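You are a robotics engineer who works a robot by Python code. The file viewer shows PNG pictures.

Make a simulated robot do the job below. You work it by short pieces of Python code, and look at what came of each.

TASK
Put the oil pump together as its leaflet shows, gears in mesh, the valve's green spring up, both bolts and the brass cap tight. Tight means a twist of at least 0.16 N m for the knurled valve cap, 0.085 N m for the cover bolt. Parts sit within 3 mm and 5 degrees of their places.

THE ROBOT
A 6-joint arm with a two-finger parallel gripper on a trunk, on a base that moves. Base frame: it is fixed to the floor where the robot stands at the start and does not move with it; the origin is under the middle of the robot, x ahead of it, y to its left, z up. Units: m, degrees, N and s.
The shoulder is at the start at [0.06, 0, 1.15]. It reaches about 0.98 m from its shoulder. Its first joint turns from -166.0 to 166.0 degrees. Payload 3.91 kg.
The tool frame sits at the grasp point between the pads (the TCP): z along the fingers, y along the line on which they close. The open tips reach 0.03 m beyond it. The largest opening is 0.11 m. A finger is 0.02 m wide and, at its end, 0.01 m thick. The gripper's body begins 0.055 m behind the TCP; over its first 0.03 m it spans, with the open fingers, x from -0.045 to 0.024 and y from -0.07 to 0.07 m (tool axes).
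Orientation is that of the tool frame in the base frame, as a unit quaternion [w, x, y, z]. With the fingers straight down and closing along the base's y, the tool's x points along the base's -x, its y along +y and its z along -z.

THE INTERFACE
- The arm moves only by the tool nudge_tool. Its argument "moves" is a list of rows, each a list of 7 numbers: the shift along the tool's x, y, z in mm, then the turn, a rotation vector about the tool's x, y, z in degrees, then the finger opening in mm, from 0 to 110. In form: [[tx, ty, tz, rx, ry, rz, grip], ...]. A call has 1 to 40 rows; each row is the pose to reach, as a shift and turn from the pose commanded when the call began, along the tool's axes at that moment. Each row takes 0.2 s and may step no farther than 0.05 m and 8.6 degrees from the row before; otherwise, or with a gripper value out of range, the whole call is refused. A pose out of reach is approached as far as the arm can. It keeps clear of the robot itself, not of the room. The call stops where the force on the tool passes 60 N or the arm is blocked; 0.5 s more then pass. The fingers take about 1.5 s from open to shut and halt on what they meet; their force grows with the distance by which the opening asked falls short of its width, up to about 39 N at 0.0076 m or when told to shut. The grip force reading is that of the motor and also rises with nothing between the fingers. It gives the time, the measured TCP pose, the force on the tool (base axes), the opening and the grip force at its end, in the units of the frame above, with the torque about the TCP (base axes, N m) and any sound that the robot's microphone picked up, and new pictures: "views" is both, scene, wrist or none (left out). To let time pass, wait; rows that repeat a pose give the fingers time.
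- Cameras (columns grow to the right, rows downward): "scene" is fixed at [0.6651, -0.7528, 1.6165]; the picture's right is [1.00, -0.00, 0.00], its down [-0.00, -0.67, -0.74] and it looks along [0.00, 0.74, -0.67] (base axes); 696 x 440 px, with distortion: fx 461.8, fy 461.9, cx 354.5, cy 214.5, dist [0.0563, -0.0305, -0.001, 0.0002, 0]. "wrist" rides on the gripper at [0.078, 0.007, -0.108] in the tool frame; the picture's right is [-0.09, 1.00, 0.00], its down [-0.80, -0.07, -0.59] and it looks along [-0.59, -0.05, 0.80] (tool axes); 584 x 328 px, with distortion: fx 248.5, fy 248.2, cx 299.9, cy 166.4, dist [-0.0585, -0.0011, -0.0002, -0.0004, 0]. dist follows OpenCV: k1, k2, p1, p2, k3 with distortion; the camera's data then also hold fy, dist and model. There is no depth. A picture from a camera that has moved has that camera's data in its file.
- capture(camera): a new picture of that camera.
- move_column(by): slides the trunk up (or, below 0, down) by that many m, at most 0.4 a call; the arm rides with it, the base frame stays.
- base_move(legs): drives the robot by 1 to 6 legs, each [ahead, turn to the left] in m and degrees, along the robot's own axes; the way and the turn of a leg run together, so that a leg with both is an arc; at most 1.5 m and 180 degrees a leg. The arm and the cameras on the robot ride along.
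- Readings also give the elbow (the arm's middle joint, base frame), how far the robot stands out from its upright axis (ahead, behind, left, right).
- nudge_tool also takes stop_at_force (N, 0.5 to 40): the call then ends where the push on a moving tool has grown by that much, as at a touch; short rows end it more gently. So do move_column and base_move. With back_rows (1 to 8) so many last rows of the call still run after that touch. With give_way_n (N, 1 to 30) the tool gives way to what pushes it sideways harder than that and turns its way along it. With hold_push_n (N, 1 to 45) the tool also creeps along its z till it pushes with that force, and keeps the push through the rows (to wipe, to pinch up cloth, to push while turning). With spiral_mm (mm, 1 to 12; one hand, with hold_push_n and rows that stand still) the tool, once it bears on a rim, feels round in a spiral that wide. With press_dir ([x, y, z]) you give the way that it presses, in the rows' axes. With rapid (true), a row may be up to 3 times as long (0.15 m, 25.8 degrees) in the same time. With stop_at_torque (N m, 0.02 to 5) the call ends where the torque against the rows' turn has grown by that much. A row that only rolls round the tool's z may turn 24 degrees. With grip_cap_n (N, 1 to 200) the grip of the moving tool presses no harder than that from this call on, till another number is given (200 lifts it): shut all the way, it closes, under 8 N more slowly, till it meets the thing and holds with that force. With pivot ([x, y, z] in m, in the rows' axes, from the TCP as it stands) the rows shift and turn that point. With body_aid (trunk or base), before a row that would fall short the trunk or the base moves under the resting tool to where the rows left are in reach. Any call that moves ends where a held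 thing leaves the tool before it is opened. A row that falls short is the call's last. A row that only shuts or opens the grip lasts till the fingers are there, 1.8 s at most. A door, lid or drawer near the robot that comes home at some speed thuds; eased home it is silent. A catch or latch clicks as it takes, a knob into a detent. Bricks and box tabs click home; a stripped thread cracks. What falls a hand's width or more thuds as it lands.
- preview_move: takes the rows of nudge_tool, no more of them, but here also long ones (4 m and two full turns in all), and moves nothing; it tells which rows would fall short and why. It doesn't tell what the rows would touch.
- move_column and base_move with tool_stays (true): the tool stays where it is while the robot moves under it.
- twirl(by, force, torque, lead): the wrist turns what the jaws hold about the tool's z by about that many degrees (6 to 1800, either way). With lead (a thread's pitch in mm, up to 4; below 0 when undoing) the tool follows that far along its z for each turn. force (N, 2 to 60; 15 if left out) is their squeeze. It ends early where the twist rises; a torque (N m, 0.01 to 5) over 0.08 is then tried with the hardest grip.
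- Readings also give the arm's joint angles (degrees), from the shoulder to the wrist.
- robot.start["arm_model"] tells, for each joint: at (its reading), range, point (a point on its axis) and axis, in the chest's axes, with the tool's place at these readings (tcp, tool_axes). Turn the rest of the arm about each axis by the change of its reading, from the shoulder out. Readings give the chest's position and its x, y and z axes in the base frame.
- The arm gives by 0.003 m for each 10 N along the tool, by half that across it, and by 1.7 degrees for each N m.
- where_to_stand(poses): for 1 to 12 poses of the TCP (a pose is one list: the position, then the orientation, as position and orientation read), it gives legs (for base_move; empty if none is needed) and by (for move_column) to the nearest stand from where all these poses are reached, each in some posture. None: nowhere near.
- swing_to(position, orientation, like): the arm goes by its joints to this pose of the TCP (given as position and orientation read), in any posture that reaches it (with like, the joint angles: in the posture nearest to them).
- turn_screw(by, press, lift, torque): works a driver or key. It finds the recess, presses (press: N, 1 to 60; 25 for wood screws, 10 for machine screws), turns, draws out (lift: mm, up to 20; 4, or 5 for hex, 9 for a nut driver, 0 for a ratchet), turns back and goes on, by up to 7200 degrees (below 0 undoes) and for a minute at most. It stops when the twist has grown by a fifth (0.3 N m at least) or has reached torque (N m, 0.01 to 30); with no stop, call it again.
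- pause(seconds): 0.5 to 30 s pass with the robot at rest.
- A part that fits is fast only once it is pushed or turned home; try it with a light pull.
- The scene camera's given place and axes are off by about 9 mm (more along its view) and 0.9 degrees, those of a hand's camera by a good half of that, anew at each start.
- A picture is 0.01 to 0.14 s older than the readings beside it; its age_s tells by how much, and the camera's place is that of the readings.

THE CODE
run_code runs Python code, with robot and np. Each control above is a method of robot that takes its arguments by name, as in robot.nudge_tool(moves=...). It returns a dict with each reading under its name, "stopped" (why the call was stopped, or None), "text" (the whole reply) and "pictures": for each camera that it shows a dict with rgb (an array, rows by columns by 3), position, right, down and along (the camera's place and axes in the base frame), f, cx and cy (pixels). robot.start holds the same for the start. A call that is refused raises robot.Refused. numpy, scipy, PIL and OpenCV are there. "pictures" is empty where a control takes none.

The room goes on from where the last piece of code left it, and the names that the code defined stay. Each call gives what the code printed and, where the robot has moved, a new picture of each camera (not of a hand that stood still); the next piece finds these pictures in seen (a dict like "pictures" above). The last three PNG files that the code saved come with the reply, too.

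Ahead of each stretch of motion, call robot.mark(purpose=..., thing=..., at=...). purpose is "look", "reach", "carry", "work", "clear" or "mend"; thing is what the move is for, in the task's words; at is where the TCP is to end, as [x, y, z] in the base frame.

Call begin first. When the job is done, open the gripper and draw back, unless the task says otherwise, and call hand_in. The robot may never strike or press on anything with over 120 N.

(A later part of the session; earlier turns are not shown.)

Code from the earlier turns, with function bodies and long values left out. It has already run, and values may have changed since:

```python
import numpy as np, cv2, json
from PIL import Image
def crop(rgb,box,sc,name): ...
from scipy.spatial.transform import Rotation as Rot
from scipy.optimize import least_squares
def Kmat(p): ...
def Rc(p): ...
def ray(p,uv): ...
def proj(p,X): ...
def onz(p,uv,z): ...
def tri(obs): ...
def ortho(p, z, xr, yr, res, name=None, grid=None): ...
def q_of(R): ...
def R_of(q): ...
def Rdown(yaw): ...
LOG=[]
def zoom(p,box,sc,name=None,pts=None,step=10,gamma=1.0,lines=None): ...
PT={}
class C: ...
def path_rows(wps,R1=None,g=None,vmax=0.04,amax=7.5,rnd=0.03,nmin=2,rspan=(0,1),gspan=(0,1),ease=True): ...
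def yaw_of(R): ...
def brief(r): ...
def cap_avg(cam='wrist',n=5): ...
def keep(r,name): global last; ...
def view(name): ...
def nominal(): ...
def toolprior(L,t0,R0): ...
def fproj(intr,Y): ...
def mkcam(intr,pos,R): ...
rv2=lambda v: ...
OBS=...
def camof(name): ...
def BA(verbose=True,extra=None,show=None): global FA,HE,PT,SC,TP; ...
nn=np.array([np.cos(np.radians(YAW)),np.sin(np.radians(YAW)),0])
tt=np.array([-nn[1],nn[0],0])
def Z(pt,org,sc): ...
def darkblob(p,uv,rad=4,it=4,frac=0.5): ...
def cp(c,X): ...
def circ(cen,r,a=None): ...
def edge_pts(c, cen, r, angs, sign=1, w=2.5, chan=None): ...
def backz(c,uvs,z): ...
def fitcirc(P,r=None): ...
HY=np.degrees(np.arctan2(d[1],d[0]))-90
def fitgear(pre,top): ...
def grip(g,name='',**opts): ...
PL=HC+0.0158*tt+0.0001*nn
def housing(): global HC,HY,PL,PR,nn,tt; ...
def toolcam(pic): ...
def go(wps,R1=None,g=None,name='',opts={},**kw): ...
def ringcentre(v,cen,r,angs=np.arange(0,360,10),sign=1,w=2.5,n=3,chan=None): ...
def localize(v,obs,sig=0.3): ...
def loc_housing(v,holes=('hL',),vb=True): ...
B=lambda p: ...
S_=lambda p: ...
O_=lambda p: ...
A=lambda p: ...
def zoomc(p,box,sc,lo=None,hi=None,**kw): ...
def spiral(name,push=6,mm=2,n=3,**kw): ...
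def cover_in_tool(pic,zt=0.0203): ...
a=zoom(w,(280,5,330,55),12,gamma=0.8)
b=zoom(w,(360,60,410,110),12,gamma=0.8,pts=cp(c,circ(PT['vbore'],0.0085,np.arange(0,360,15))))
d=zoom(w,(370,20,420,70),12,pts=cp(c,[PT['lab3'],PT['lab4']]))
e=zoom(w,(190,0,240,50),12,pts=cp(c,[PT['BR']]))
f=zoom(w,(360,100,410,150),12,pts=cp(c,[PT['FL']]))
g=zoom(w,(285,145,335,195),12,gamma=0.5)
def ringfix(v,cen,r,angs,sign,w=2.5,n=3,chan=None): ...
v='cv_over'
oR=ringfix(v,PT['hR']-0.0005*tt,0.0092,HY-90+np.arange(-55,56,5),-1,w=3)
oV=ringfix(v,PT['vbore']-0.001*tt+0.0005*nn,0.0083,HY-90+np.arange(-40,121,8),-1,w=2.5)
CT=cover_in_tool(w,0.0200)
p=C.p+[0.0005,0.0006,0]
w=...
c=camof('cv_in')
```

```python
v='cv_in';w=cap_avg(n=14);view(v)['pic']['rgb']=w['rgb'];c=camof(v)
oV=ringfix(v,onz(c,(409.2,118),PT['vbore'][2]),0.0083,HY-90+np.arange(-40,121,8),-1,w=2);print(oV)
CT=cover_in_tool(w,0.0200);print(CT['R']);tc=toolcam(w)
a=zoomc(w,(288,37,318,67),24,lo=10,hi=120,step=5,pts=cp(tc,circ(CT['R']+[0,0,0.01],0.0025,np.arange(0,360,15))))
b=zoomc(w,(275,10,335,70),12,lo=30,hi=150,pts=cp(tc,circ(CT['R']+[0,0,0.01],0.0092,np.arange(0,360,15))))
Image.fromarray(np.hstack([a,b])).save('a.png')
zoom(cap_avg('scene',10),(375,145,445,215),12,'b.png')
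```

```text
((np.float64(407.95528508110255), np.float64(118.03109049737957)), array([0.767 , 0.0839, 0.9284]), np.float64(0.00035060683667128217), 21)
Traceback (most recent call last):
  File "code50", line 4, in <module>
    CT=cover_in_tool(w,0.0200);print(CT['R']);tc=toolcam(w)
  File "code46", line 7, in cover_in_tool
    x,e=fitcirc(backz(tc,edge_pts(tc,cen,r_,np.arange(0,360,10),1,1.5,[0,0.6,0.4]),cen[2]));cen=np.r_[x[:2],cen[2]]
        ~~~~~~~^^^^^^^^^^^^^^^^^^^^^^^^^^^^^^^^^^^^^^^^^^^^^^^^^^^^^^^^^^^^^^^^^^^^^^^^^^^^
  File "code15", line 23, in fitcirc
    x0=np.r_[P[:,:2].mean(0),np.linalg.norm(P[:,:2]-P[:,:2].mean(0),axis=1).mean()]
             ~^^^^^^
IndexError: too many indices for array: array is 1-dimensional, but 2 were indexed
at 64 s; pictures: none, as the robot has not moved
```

```python
tc=toolcam(w)
def ringc(cam,cen,r,angs=np.arange(0,360,10),sign=1,w=1.5,chan=None,fix=False,n=3):
    cen=np.array(cen)
    for _ in range(n):
        P=backz(cam,edge_pts(cam,cen,r,angs,sign,w,chan),cen[2])
        if fix:
            s_=least_squares(lambda x:np.linalg.norm(P[:,:2]-x,axis=1)-r,cen[:2],loss='soft_l1',f_scale=0.0002,x_scale=0.001);cen=np.r_[s_.x,cen[2]];e=np.std(s_.fun)
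        else:
            x,e=fitcirc(P);cen=np.r_[x[:2],cen[2]];r=x[2]
    return cen,r,e,len(P)
hRt=ringc(tc,CT['R'],0.0032,chan=[0,0.6,0.4]);print(hRt);hRt=hRt[0]
a=zoomc(w,(288,37,318,67),24,lo=10,hi=120,step=5,pts=cp(tc,circ(hRt+[0,0,0.01],0.0025,np.arange(0,360,15))))
b=zoomc(w,(275,10,335,70),12,lo=30,hi=150,pts=cp(tc,circ(hRt+[0,0,0.01],0.0092,np.arange(0,360,15))))
Image.fromarray(np.hstack([a,b])).save('a.png')
zoom(cap_avg('scene',10),(375,145,445,215),12,'b.png')
```

```text
(array([0.0446, 0.0003, 0.02  ]), np.float64(0.0034015401606217865), np.float64(4.6348896271455976e-05), 36)
at 64 s; pictures: a.png, b.png
```

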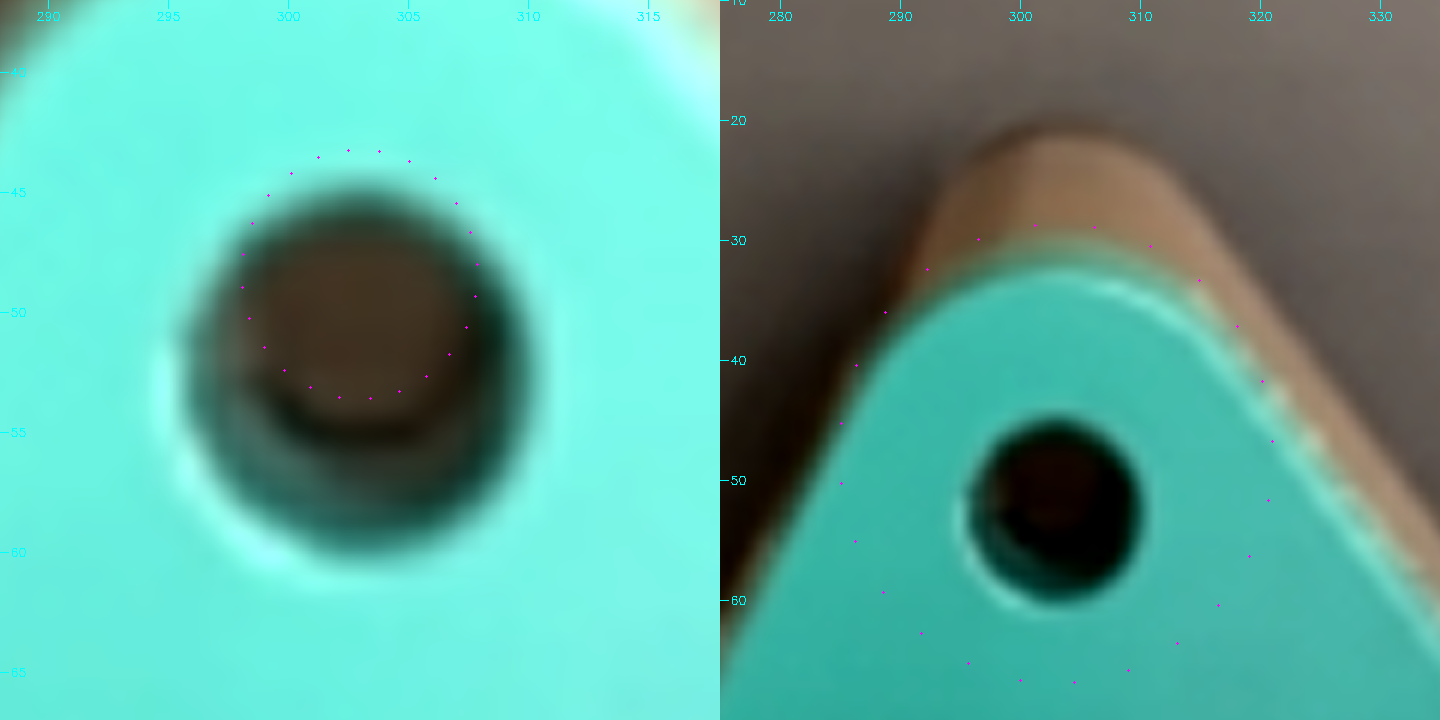

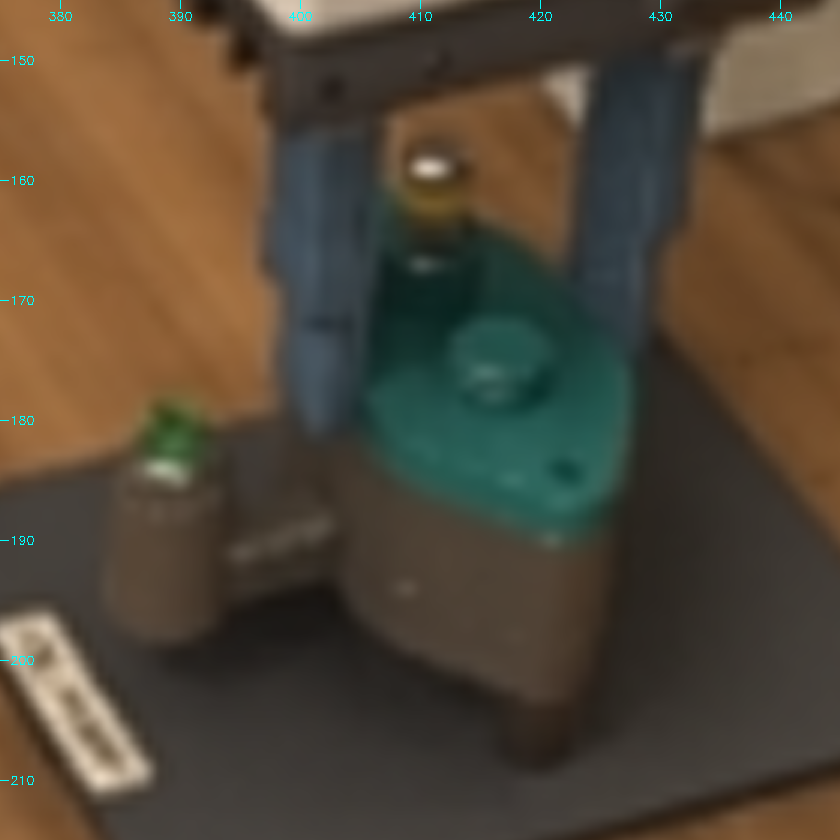

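```python
robot.mark(purpose='clear',thing='cover',at=[float(C.p[0]),float(C.p[1]),1.01])
r,w=grip(61,'cv_rel')
OBS['cap']['v_lo']=ringfix('v_lo',PT['cap']+[0.0005,0,0],0.0131,np.arange(0,360,10),0,w=2)[0]
CP=PT['cap'].copy()
robot.mark(purpose='reach',thing='brass cap',at=[float(CP[0]),float(CP[1]),0.899])
p0=C.p.copy()
r,w=go([np.r_[p0[:2],1.03],np.r_[CP[:2],0.99],np.r_[CP[:2],0.925]],Rdown(70),g=42,name='cap_lo',rnd=[0.025,0.06],rspan=(0.2,0.85),gspan=(0.25,0.75))
c=camof('cap_lo')
a=zoom(view('cv_rel')['pic'],(240,10,380,200),5,gamma=0.7);b=zoom(w,(250,70,370,190),8,pts=cp(c,circ(CP,0.013,np.arange(0,360,15))))
Image.fromarray(a).save('a.png');Image.fromarray(b).save('b.png')
zoom(cap_avg('scene',10),(375,145,445,215),12,'c.png')
```

```text
t 64.7 stopped None pos [0.8246, 0.105, 0.9573] cmd [0.8222 0.105  0.958 ] yaw 110.2 z-axis [ 0.0038 -0.0051 -1.    ] F [-0.7, -0.1, 1.2] M [0.02, 0.01, 0.01] w 0.0609 gf 0.0 q [-12.0, 36.5, 0.0, 109.6, -0.5, 33.9, -97.8] 
t 68.8 stopped None pos [0.8336, -0.3551, 0.9284] cmd [ 0.831  -0.3567  0.925 ] yaw 70.5 z-axis [-0.0016 -0.0012 -1.    ] F [-0.6, 0.3, 0.0] M [0.0, 0.01, -0.03] w 0.0421 gf 0.1 q [35.1, 50.9, 0.0, 85.0, -0.2, 44.2, -105.5]
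at 69 s; pictures: scene, wrist, a.png, b.png, c.png
```

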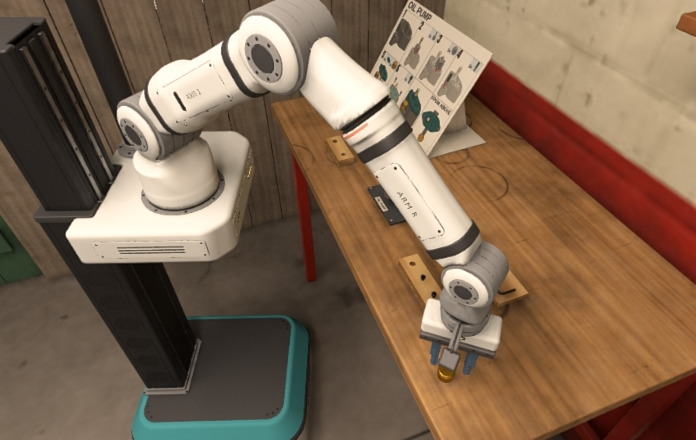

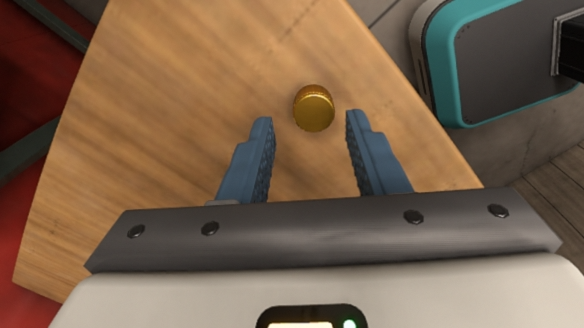

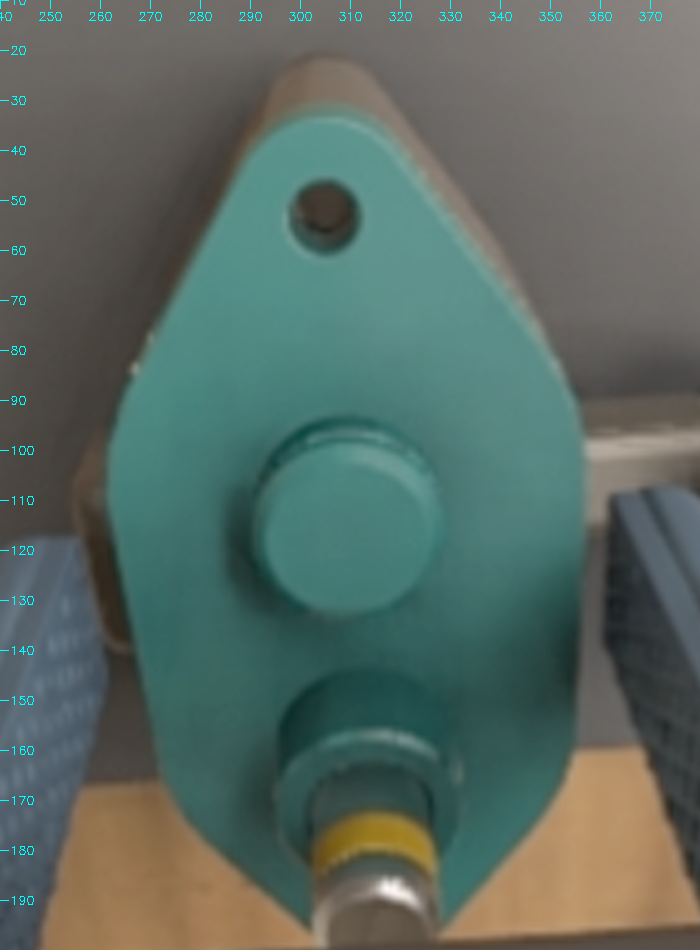

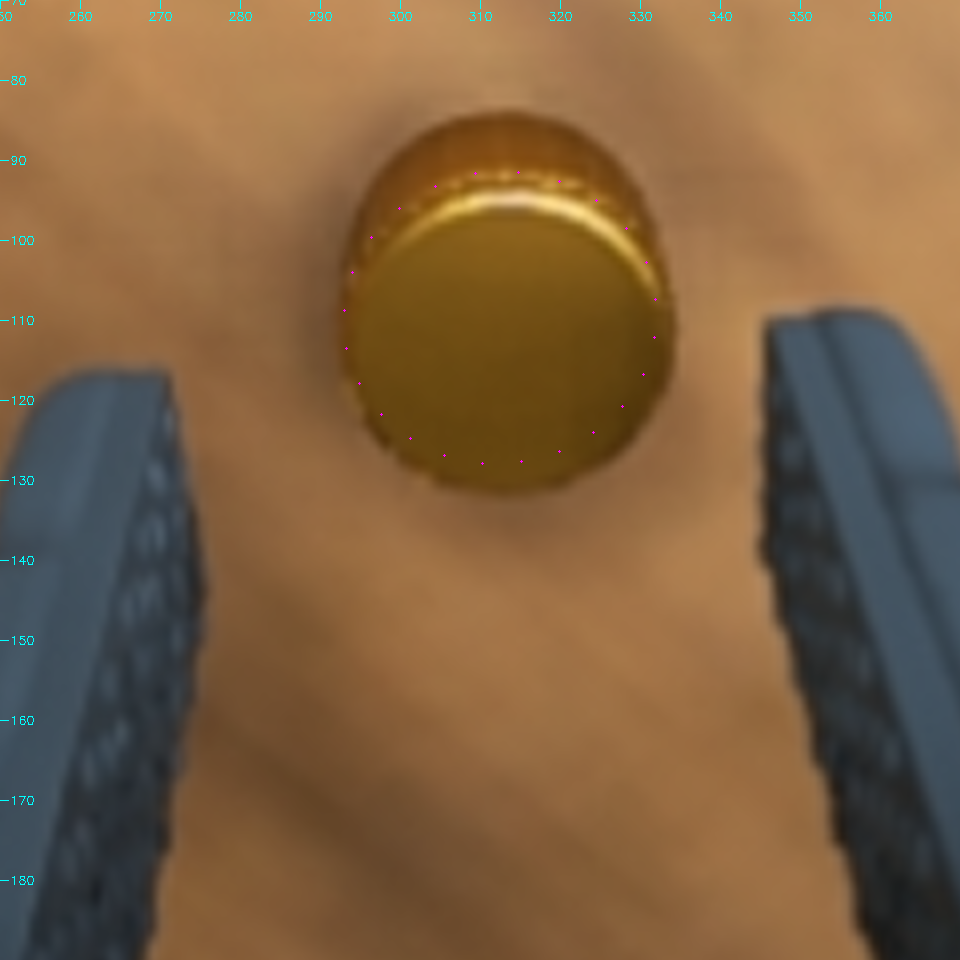

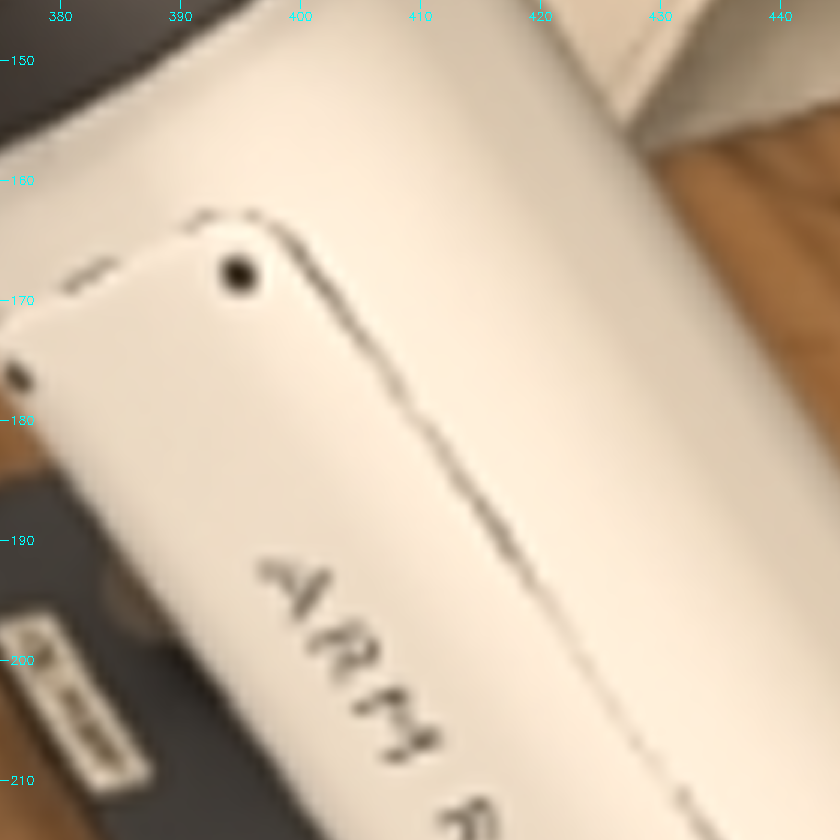

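```python
t0,R0=nominal()
def camtool(p):
    Rb=Rc(p)@R0.T;return p['position']-Rb@t0,Rb
print(camtool(w)[0],camtool(robot.capture(camera='wrist')['pictures']['wrist'])[0],camtool(seen['wrist'])[0],last['position'])
print(last['text'])
v='cap_lo';c=camof(v)
cen=onz(c,(313.3,113.3),CP[2])
o=ringc(c,cen,0.0132,70+np.arange(-80,81,8),sign=1,w=2);print('top far edge',o)
ob=ringc(c,np.r_[cen[:2],0.8625],0.0135,250+np.arange(-70,71,8),sign=1,w=3);print('bottom near edge',ob)
for zb in (0.861,0.863,0.865): print(zb,ringc(c,np.r_[cen[:2],zb],0.0135,250+np.arange(-70,71,8),sign=1,w=3))
OBS['cap'][v]=tuple(cp(c,o[0]))
BA(show=['cap','b1','b2','k1b','hL','hR','vbore']);housing()
```

```text
[ 0.835  -0.3561  0.9285] [ 0.835  -0.3561  0.9285] [ 0.835  -0.3561  0.9285] [0.8336, -0.3551, 0.9284]
time: 68.8
position: [0.8336, -0.3551, 0.9284]
orientation: [-0.001, -0.577, 0.817, 0.0]
force: [-0.6, 0.3, 0.0]
moment: [0.0, 0.01, -0.03]
gripper_width: 0.0421
grip_force: 0.1
joint angles: [35.1, 50.9, 0.0, 85.0, -0.2, 44.2, -105.5]
elbow: [0.6008, -0.1904, 1.374]
joints allow a turn about the tool's z of: [270.0, -60.0]
trunk travel left (down, up): [-0.575, 0.035]
robot x, y, heading: [0.2655, 0.0008, 0.1]
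stands out: [0.627, 0.26, 0.263, 0.454]
chest position: [0.2678, -0.0004, 1.1496]
chest axes: [[1.0, 0.0003, -0.0002], [-0.0003, 1.0, 0.0], [0.0002, 0.0, 1.0]]
top far edge (array([ 0.8313, -0.3541,  0.8799]), np.float64(0.01374430017424822), np.float64(0.00019945258938204827), 21)
bottom near edge (array([ 0.8311, -0.3549,  0.8625]), np.float64(0.013910928952800071), np.float64(7.051403491941725e-05), 18)
0.861 (array([ 0.8313, -0.3543,  0.861 ]), np.float64(0.014059360635415531), np.float64(6.319456417776716e-05), 18)
0.863 (array([ 0.8311, -0.3551,  0.863 ]), np.float64(0.013873837415063567), np.float64(7.350529594291473e-05), 18)
0.865 (array([ 0.8308, -0.3558,  0.865 ]), np.float64(0.01370590089096346), np.float64(7.264678978597464e-05), 18)
cost 95.00237667679764 HE dt [-6.8792 -3.4815  2.378 ] +- [0.3077 0.189  1.9325] dr [-0.1012 -0.9954 -0.0574] +- [0.0867 0.0627 0.051 ] HE t [ 0.0707  0.0032 -0.1064]
scene [  2.0152   5.3115 -13.6893] [-0.6679  0.8177  0.3535] finger [0.0095 0.0286 0.0023]
base [ 0.02 -0.01 -0.15] [-0.03 -0.01 -0.04]
cap_lo [-0.   -0.28 -0.12] [ 0.    0.01 -0.  ]
cv_lo [ 0.25 -0.16  0.04] [ 0.01  0.01 -0.01]
cv_over [-0.91  0.3   0.01] [-0.02 -0.02  0.04]
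gear_grip [-0.23 -0.26 -0.08] [-0.01 -0.    0.01]
gear_hi [ 0.13  0.39 -0.36] [-0.04 -0.04 -0.04]
gear_in [0.21 0.21 0.  ] [0.   0.   0.02]
gear_in2 [ 0.6  -0.16  0.51] [ 0.02 -0.   -0.01]
gear_lo [-0.36  0.07  0.27] [-0.05  0.01  0.06]
gear_over [-0.27  0.21 -0.25] [-0.02 -0.    0.01]
id_in [ 0.41 -0.71  0.33] [0.01 0.   0.01]
id_lo [0.54 0.18 0.19] [ 0.02 -0.02 -0.01]
id_over [-0.36  0.29 -0.29] [ 0.03  0.06 -0.03]
id_over2 [-0.13  0.12  0.12] [-0.    0.01  0.  ]
start [-0.64  0.03 -0.74] [ 0.07  0.01 -0.07]
v_lo [ 0.06 -0.31 -0.07] [ 0.04 -0.01  0.  ]
vbore [0.7658 0.0839 0.9288] [0.2 0.2 2. ]
hL [0.8061 0.1468 0.93  ] [0.3 0.2 2. ]
hR [0.8372 0.0629 0.9302] [0.3 0.2 2. ]
cap [ 0.8311 -0.3551  0.8815] [0.4 0.5 2. ]
b1 [ 0.8153 -0.1644  0.8914] [0.4 0.5 2. ]
b2 [ 0.8305 -0.2061  0.8917] [0.4 0.5 2. ]
k1b [ 0.7716 -0.1083  0.8621] [0.4 1.2 2.3]
{('FR', 'scene'): [0.6, -0.4], ('BL', 'scene'): [0.6, -0.3], ('BR', 'gear_hi'): [0.3, 0.7], ('cvS', 'start'): [-0.5, -0.9], ('cap', 'v_lo'): [-0.1, -0.7], ('it0', 'gear_grip'): [-0.0, 0.6], ('it2', 'gear_lo'): [0.1, 0.6], ('f', 0.072, -1, 1): [-0.1, -1.0]}
housing [0.8216 0.1048 0.9301] 20.30238902273777 0.08948292100699809
at 69 s; pictures: none, as the robot has not moved
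```

```python
def resync(since,apply=True):
    i0=[i for i,L in enumerate(LOG) if L['name']==since][-1]
    Ls=[L for L in LOG[i0:] if 'cmd' in L];t0,R0=nominal()
    def f(x):
        out=[]
        for L in Ls:
            p,R=TP[L['name']] if L['name'] in TP and view(L['name']) is L else toolprior(L,t0,R0)
            E=rv2(x[3:])
            out+=[(C.p+x[:3]+E@(L['cmd']-C.p)-p)/0.0008,Rot.from_matrix(E@L['cmdR']@R.T).as_rotvec()/np.radians(0.2)]
        return np.concatenate(out)
    s_=least_squares(f,np.zeros(6),x_scale=0.001);print('offset mm',s_.x[:3]*1e3,'rot deg',np.degrees(s_.x[3:]),'rms',np.std(s_.fun))
    if apply:
        E=rv2(s_.x[3:]);pc=C.p.copy()
        for L in Ls: L['cmd']=pc+s_.x[:3]+E@(L['cmd']-pc);L['cmdR']=E@L['cmdR']
        C.p=pc+s_.x[:3];C.R=E@C.R
resync('v_rel')
c=camof('cap_lo');print('tp-cmd',c['tp']-C.p)
CP=np.array([0.8311,-0.3548,0.881])
p=np.r_[CP[:2],0.881-0.011+0.0288]-0.5*(c['tp']-C.p)
r,w=go([np.r_[p[:2],0.917],p],Rdown(70),g=37,name='cap_at',vmax=0.012,rspan=(0,0.5),opts=dict(stop_at_force=5))
c=camof('cap_at');print(c['tR'].T@(CP-c['tp']))
zoom(w,(250,70,370,190),8,'a.png',pts=cp(c,circ(CP,0.0135,np.arange(0,360,15))))
```

```text
offset mm [ 2.8107 -0.0146  2.4526] rot deg [-0.2425 -0.0555  0.262 ] rms 0.7330895157666308
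tp-cmd [0.0005 0.0008 0.0009]
t 70.7 stopped None pos [0.8288, -0.3565, 0.8985] cmd [ 0.8308 -0.3552  0.8983] yaw 69.8 z-axis [-0.0039  0.0021 -1.    ] F [0.3, 0.8, -0.7] M [-0.02, 0.03, 0.0] w 0.037 gf 0.1 q [35.3, 53.5, 0.0, 85.4, -0.2, 41.2, -104.9] 
[-0.002  -0.0011  0.0171]
at 71 s; pictures: scene, wrist, a.png
```

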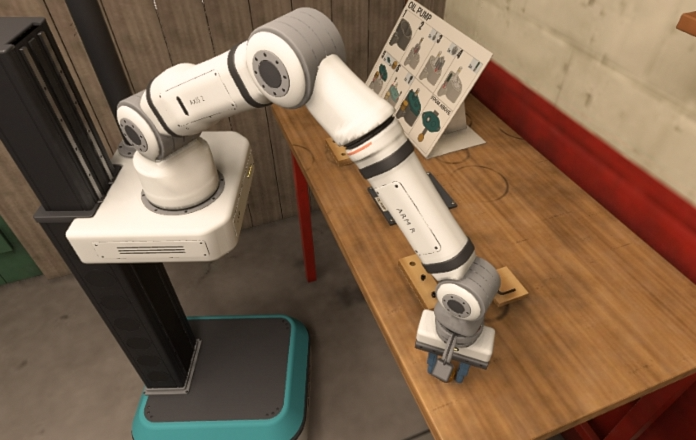

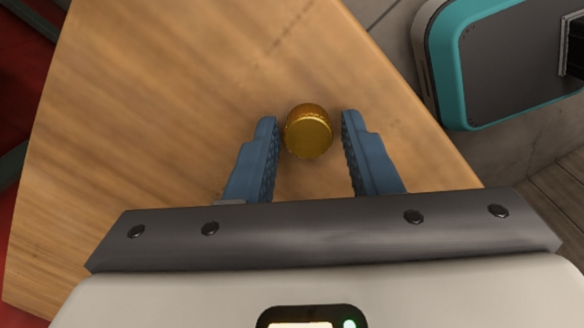

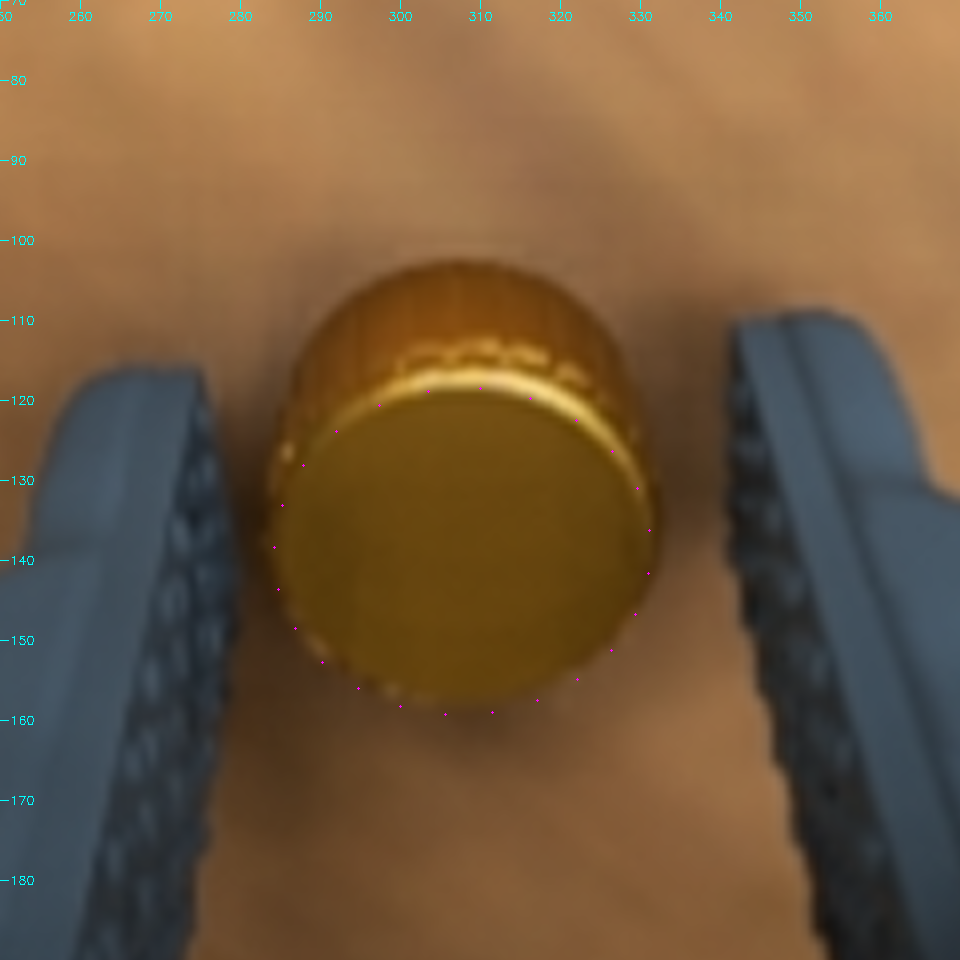

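```python
def cap_in_tool(pic,zt,cen0=(-0.0008,-0.0005)):
    tc=toolcam(pic)
    a=ringc(tc,np.r_[cen0,zt],0.0135,180+np.arange(-70,71,7),sign=1,w=3,fix=True,chan=[1,0,0])
    b=ringc(tc,np.r_[cen0,zt+0.018],0.0139,np.arange(-65,66,7),sign=1,w=3,fix=True,chan=[0,0,1])
    return a,b
print(cap_in_tool(w,0.0172))
r,w=grip(0,'cap_grip')
print(cap_in_tool(w,0.0172))
zoom(w,(250,70,370,190),8,'a.png')
```

```text
((array([-0.0005, -0.0004,  0.0172]), 0.0135, np.float64(0.00021685752853557467), 12), (array([-0.0006, -0.001 ,  0.0352]), 0.0139, np.float64(6.798310048088941e-05), 19))
t 71.3 stopped None pos [0.829, -0.3565, 0.8985] cmd [ 0.8308 -0.3552  0.8983] yaw 69.8 z-axis [-0.0039  0.0021 -1.    ] F [-0.5, -0.1, 1.1] M [-0.01, -0.02, 0.01] w 0.0266 gf 38.8 q [35.3, 53.6, 0.0, 85.4, -0.2, 41.2, -104.9] 
((array([-0.0007,  0.0003,  0.0172]), 0.0135, np.float64(0.0004928372343607448), 14), (array([-0.0006,  0.    ,  0.0352]), 0.0139, np.float64(6.30445309126483e-05), 19))
at 71 s; pictures: scene, wrist, a.png
```

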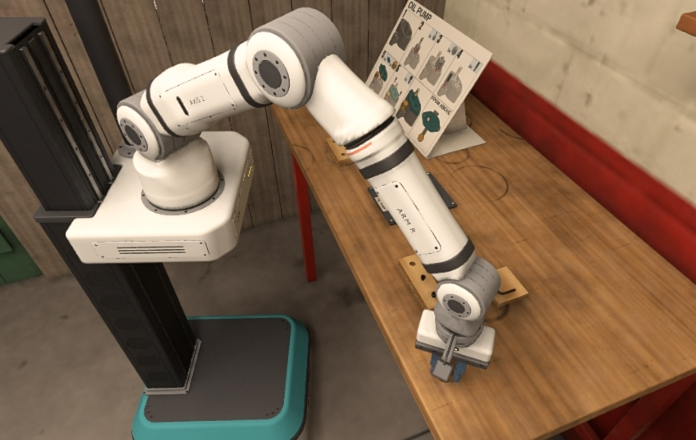

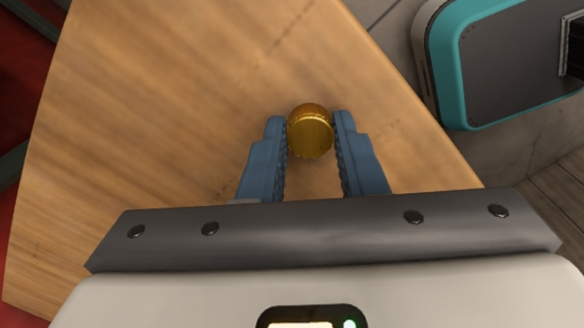

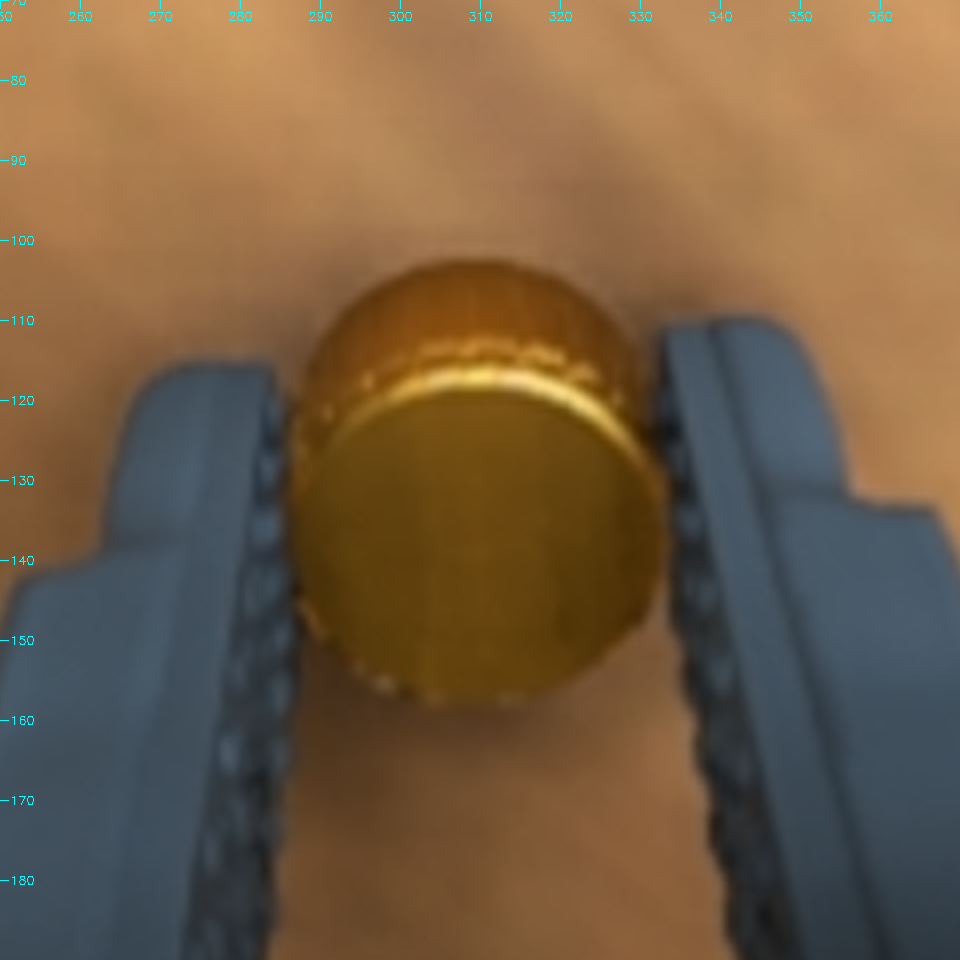

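```python
VB=PT['vbore'].copy();Rp=Rdown(105)
tp=VB-Rp@[-0.0006,0,0]
robot.mark(purpose='carry',thing='brass cap',at=[float(tp[0]),float(tp[1]),0.963])
p0=C.p.copy()
r,w=go([np.r_[p0[:2],0.99],np.r_[tp[:2],1.005],np.r_[tp[:2],0.980]],Rp,name='cap_over',rnd=[0.075,0.022],rspan=(0.1,0.85))
c=camof('cap_over')
zoom(w,(170,20,400,200),6,'a.png',gamma=0.8,pts=np.r_[cp(c,circ(VB-[0,0,0.007],0.0119,np.arange(0,360,15))),cp(c,[PT['hR']+[0,0,0.008],PT['hL']+[0,0,0.008]]+[PT[k] for k in ['FL','FR','lab1','lab2','lab3','lab4']])])
zoom(cap_avg('scene',8),(365,140,435,215),12,'b.png')
```

```text
t 75.1 stopped None pos [0.7657, 0.0822, 0.9792] cmd [0.7659 0.0833 0.98  ] yaw 104.9 z-axis [ 0.004  0.002 -1.   ] F [0.8, -0.1, -0.3] M [-0.03, 0.02, -0.02] w 0.0266 gf 38.8 q [-10.6, 28.5, 0.0, 121.0, 0.2, 30.3, -94.5]
at 75 s; pictures: scene, wrist, a.png, b.png
```

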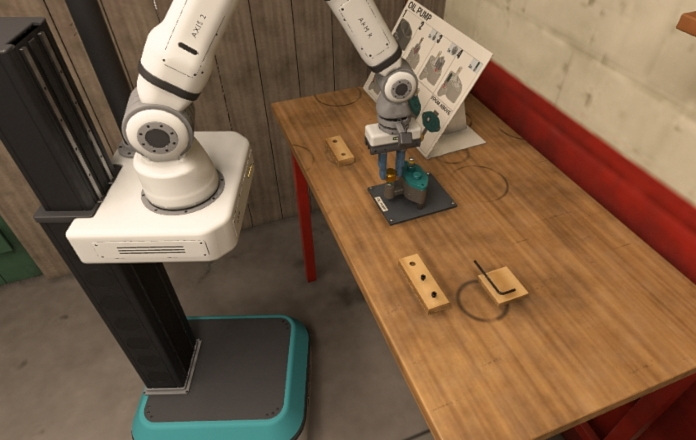

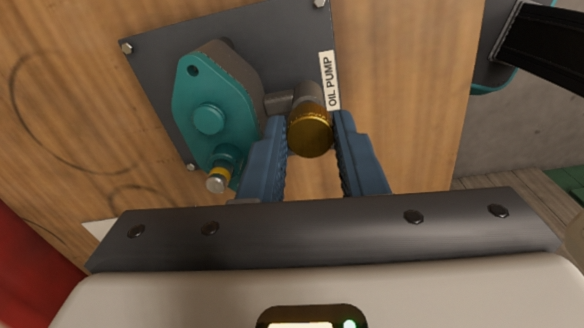

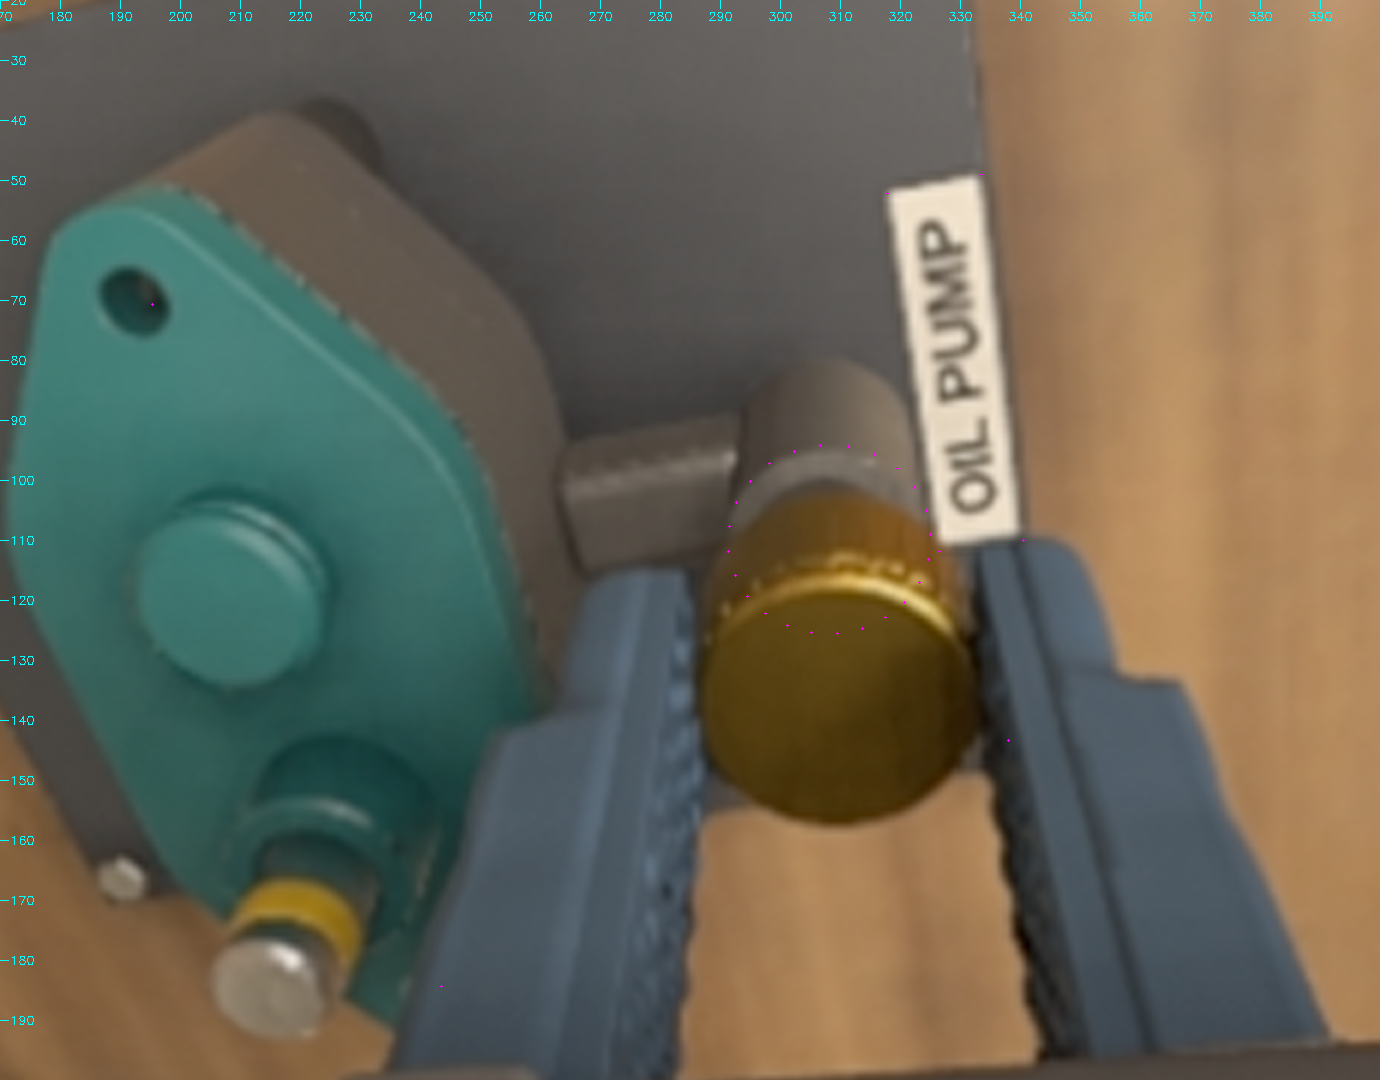

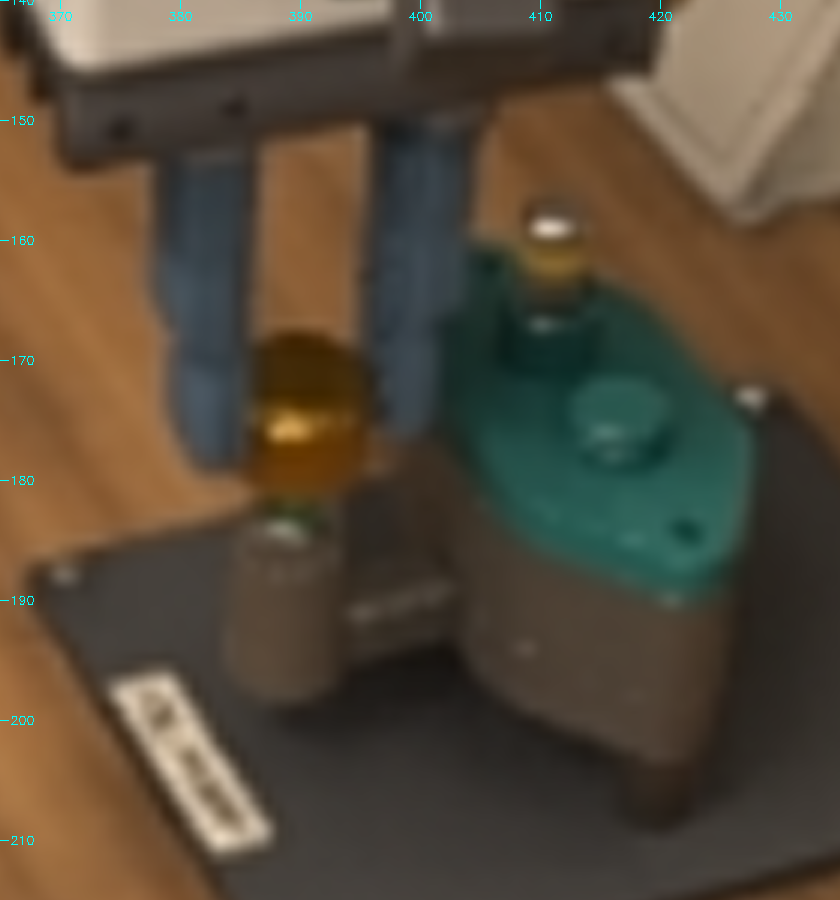

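```python
v='cap_over';A=lambda p:Z(p,(170,20),6)
OBS['lab3'][v]=A((888,191));OBS['lab4'][v]=A((978,175));OBS['lab2'][v]=A((939,547));OBS['lab1'][v]=A((1021,539));OBS['BL'][v]=A((121,882))
A=lambda p:Z(p,(220,0),6)
OBS['lab3']['cv_in']=A((1108,304));OBS['lab4']['cv_in']=A((1208,299))
def blobhex(v,k):
    return cp(camof(v),PT[k])
OBS['cR']={};PT['cR']=PT['hR']+[0,0,0.009]
for vv,uv in [('cap_over',(192.5,70.2)),('cv_rel',(305,53.5)),('cv_in',(303,52.5))]:
    c=camof(vv);o=ringc(c,onz(c,uv,PT['cR'][2]),0.0033,chan=[0,0.6,0.4]);print(vv,o);OBS['cR'][vv]=tuple(cp(c,o[0]))
OBS['cR']['scene']=(422.1,184.2)
OBS['sh']={};PT['sh']=VB-[0,0,0.007]
for vv,y in [('cap_over',105),('cv_in',110),('cv_rel',110),('cv_over',110),('v_over',45),('v_in',45),('v_rel',45),('id_over',-25),('id_in',-25)]:
    c=camof(vv);an=np.degrees(np.arctan2(*(c['position']-VB)[[1,0]]))
    o=ringc(c,PT['sh'],0.0119,an+np.arange(-60,61,6),sign=-1,w=2.5,fix=True);print(vv,o)
ims=[zoom(view(vv)['pic'],(390,35,440,85),10,pts=cp(camof(vv),[PT['lab3'],PT['lab4']])) for vv in ['cv_in','cv_rel']]
Image.fromarray(np.hstack(ims)).save('a.png')
OBS.pop('sh')
zoom(view('cap_over')['pic'],(100,-5,340,70),7,'b.png',pts=cp(camof('cap_over'),[PT['BR'],PT['FR']]))
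```

```text
cap_over (array([0.8385, 0.0626, 0.9392]), np.float64(0.003305602777751602), np.float64(6.916914856270488e-05), 36)
cv_rel (array([0.8384, 0.062 , 0.9392]), np.float64(0.0034041774859866238), np.float64(4.976235149933335e-05), 36)
cv_in (array([0.8383, 0.0629, 0.9392]), np.float64(0.0034128127587081105), np.float64(4.5961252634828106e-05), 36)
cap_over (array([0.7659, 0.0845, 0.9218]), 0.0119, np.float64(0.00032524886740788677), 18)
cv_in (array([0.7656, 0.0846, 0.9218]), 0.0119, np.float64(6.872615206512025e-05), 21)
cv_rel (array([0.7661, 0.0837, 0.9218]), 0.0119, np.float64(8.141241232663311e-05), 21)
cv_over (array([0.7652, 0.0844, 0.9218]), 0.0119, np.float64(9.415471324772364e-05), 20)
v_over (array([0.765 , 0.0842, 0.9218]), 0.0119, np.float64(0.0003234821982861104), 20)
v_in (array([0.7664, 0.0838, 0.9218]), 0.0119, np.float64(0.000274252132943533), 18)
v_rel (array([0.7652, 0.0846, 0.9218]), 0.0119, np.float64(0.0004115348781536169), 17)
id_over (array([0.7658, 0.0838, 0.9218]), 0.0119, np.float64(0.00031311760295490266), 21)
id_in (array([0.766 , 0.0839, 0.9218]), 0.0119, np.float64(0.0003164118360442267), 21)
at 75 s; pictures: a.png, b.png
```

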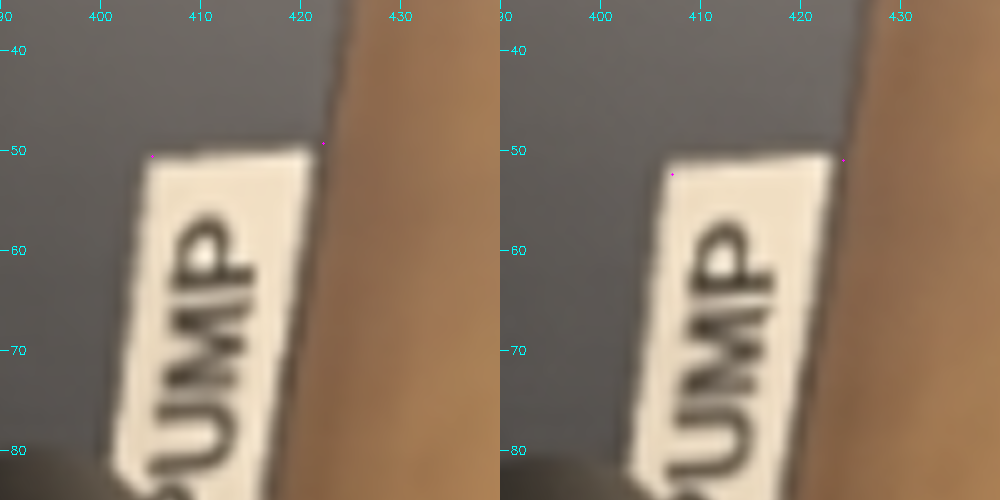

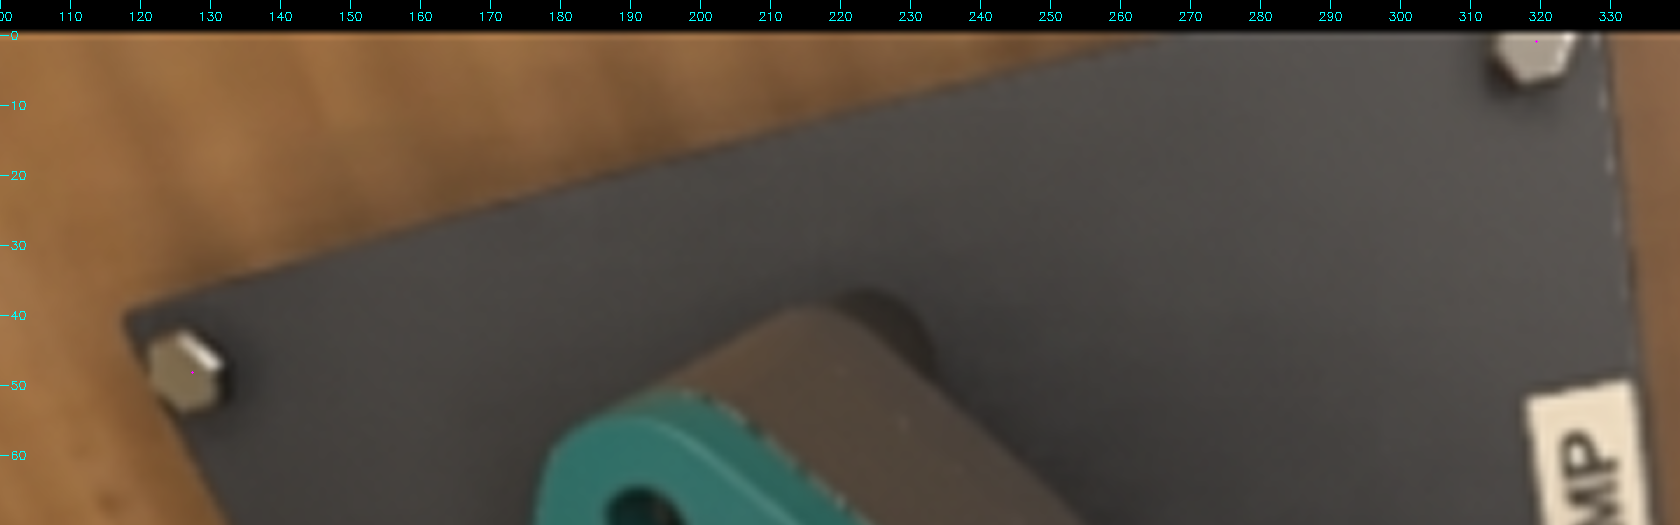

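```python
v='cap_over';c=camof(v)
OBS['BR'][v]=(126.0,48.3);OBS['lab3']['cv_in']=(404.7,50.5);OBS['lab4']['cv_in']=(421.3,49.7);OBS['lab3']['cv_rel']=(406.4,51.2);OBS['lab4']['cv_rel']=(423.2,50.2)
BA(show=['hL','hR','vbore','cR'],verbose=True);housing();VB=PT['vbore'].copy()
c=camof(v);an=np.degrees(np.arctan2(*(c['position']-VB)[[1,0]]))
o=ringc(c,VB-[0,0,0.007],0.0119,an+np.arange(-60,61,6),sign=-1,w=2.5,fix=True);print(o)
capb=c['tp']+c['tR']@[-0.0006,0,0.035];print('cap bottom',capb,'VB',VB,'tp-cmd',c['tp']-C.p)
d=(VB+o[0])/2-capb;d[2]=0;print(d)
p=C.p+0.8*d
r,w=go([p-[0,0,0.004],np.r_[p[:2],0.956]],name='cap_on',vmax=0.004,ease=False,opts=dict(stop_at_force=4))
c=camof('cap_on')
zoom(w,(250,60,370,180),8,'a.png',gamma=0.8,pts=cp(c,circ(VB-[0,0,0.007],0.0119,np.arange(0,360,15))))
zoom(cap_avg('scene',8),(365,140,435,215),12,'b.png')
```

```text
cost 101.5361432209937 HE dt [-6.8254 -3.4851  2.5089] +- [0.2904 0.1787 1.9429] dr [-0.1531 -0.9734 -0.0409] +- [0.0812 0.0578 0.0497] HE t [ 0.0707  0.0031 -0.1062]
scene [  2.5202   5.1055 -14.6264] [-0.6299  0.8061  0.3569] finger [0.0095 0.0285 0.0022]
base [-0.09 -0.06 -0.12] [-0.03  0.01 -0.04]
cap_lo [ 0.11 -0.33 -0.12] [ 0.    0.01 -0.  ]
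cap_over [ 0.04  0.07 -0.41] [-0.04 -0.01  0.01]
cv_in [-0.28 -0.32 -0.11] [ 0.   -0.01  0.01]
cv_lo [ 0.4  -0.15  0.06] [ 0.01  0.01 -0.01]
cv_over [-0.6   0.24  0.06] [ 0.   -0.01  0.03]
cv_rel [-0.49  0.38  0.29] [-0.02 -0.    0.  ]
gear_grip [-0.19 -0.24 -0.09] [-0.01 -0.   -0.  ]
gear_hi [ 0.1   0.36 -0.38] [-0.03 -0.03 -0.04]
gear_in [0.27 0.18 0.07] [ 0.01 -0.01  0.01]
gear_in2 [ 0.68 -0.17  0.58] [ 0.03 -0.01 -0.02]
gear_lo [-0.33  0.07  0.26] [-0.05  0.01  0.05]
gear_over [-0.23  0.16 -0.2 ] [-0.01 -0.01  0.01]
id_in [ 0.5  -0.65  0.33] [0.01 0.01 0.01]
id_lo [0.56 0.21 0.2 ] [ 0.02 -0.02 -0.01]
id_over [-0.31  0.35 -0.27] [ 0.02  0.06 -0.02]
id_over2 [-0.07  0.18  0.13] [-0.    0.01  0.  ]
start [-0.78  0.01 -0.94] [ 0.07  0.01 -0.07]
v_lo [ 0.11 -0.36 -0.08] [ 0.04 -0.01  0.  ]
vbore [0.766  0.0839 0.9286] [0.2 0.2 2. ]
hL [0.8063 0.1468 0.9299] [0.2 0.2 2. ]
hR [0.8374 0.0629 0.93  ] [0.3 0.2 2. ]
cR [0.838  0.0624 0.9399] [0.3 0.3 2.1]
{('FR', 'scene'): [0.6, -0.4], ('BL', 'scene'): [0.6, -0.4], ('BL', 'id_over'): [-0.1, -0.6], ('BR', 'gear_hi'): [0.3, 0.8], ('vbore', 'cv_over'): [0.6, 0.4], ('cvS', 'start'): [-0.5, -0.9], ('cap', 'v_lo'): [-0.1, -0.7], ('it0', 'gear_grip'): [-0.0, 0.6], ('it2', 'gear_lo'): [0.1, 0.6], ('f', 0.072, -1, 1): [-0.1, -1.0]}
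housing [0.8218 0.1049 0.93  ] 20.32119462660492 0.08952206491267906
(array([0.7659, 0.0846, 0.9216]), 0.0119, np.float64(0.00031593531721404994), 18)
cap bottom [0.7657 0.0828 0.9439] VB [0.766  0.0839 0.9286] tp-cmd [-0.0002 -0.0012 -0.0011]
[0.0002 0.0015 0.    ]
t 76.8 stopped stopped in row 6: the force on the tool changed by as much as was asked; the commanded pose now lies on the row's line, as far along as the tool got pos [0.7668, 0.084, 0.9657] cmd [0.7661 0.0844 0.9657] yaw 104.9 z-axis [ 0.0012  0.0016 -1.    ] F [-1.0, -0.7, 0.7] M [0.03, -0.02, -0.03] w 0.0266 gf 39.1 q [-10.8, 30.2, 0.0, 121.0, 0.2, 28.6, -94.3]
at 77 s; pictures: scene, wrist, a.png, b.png
```

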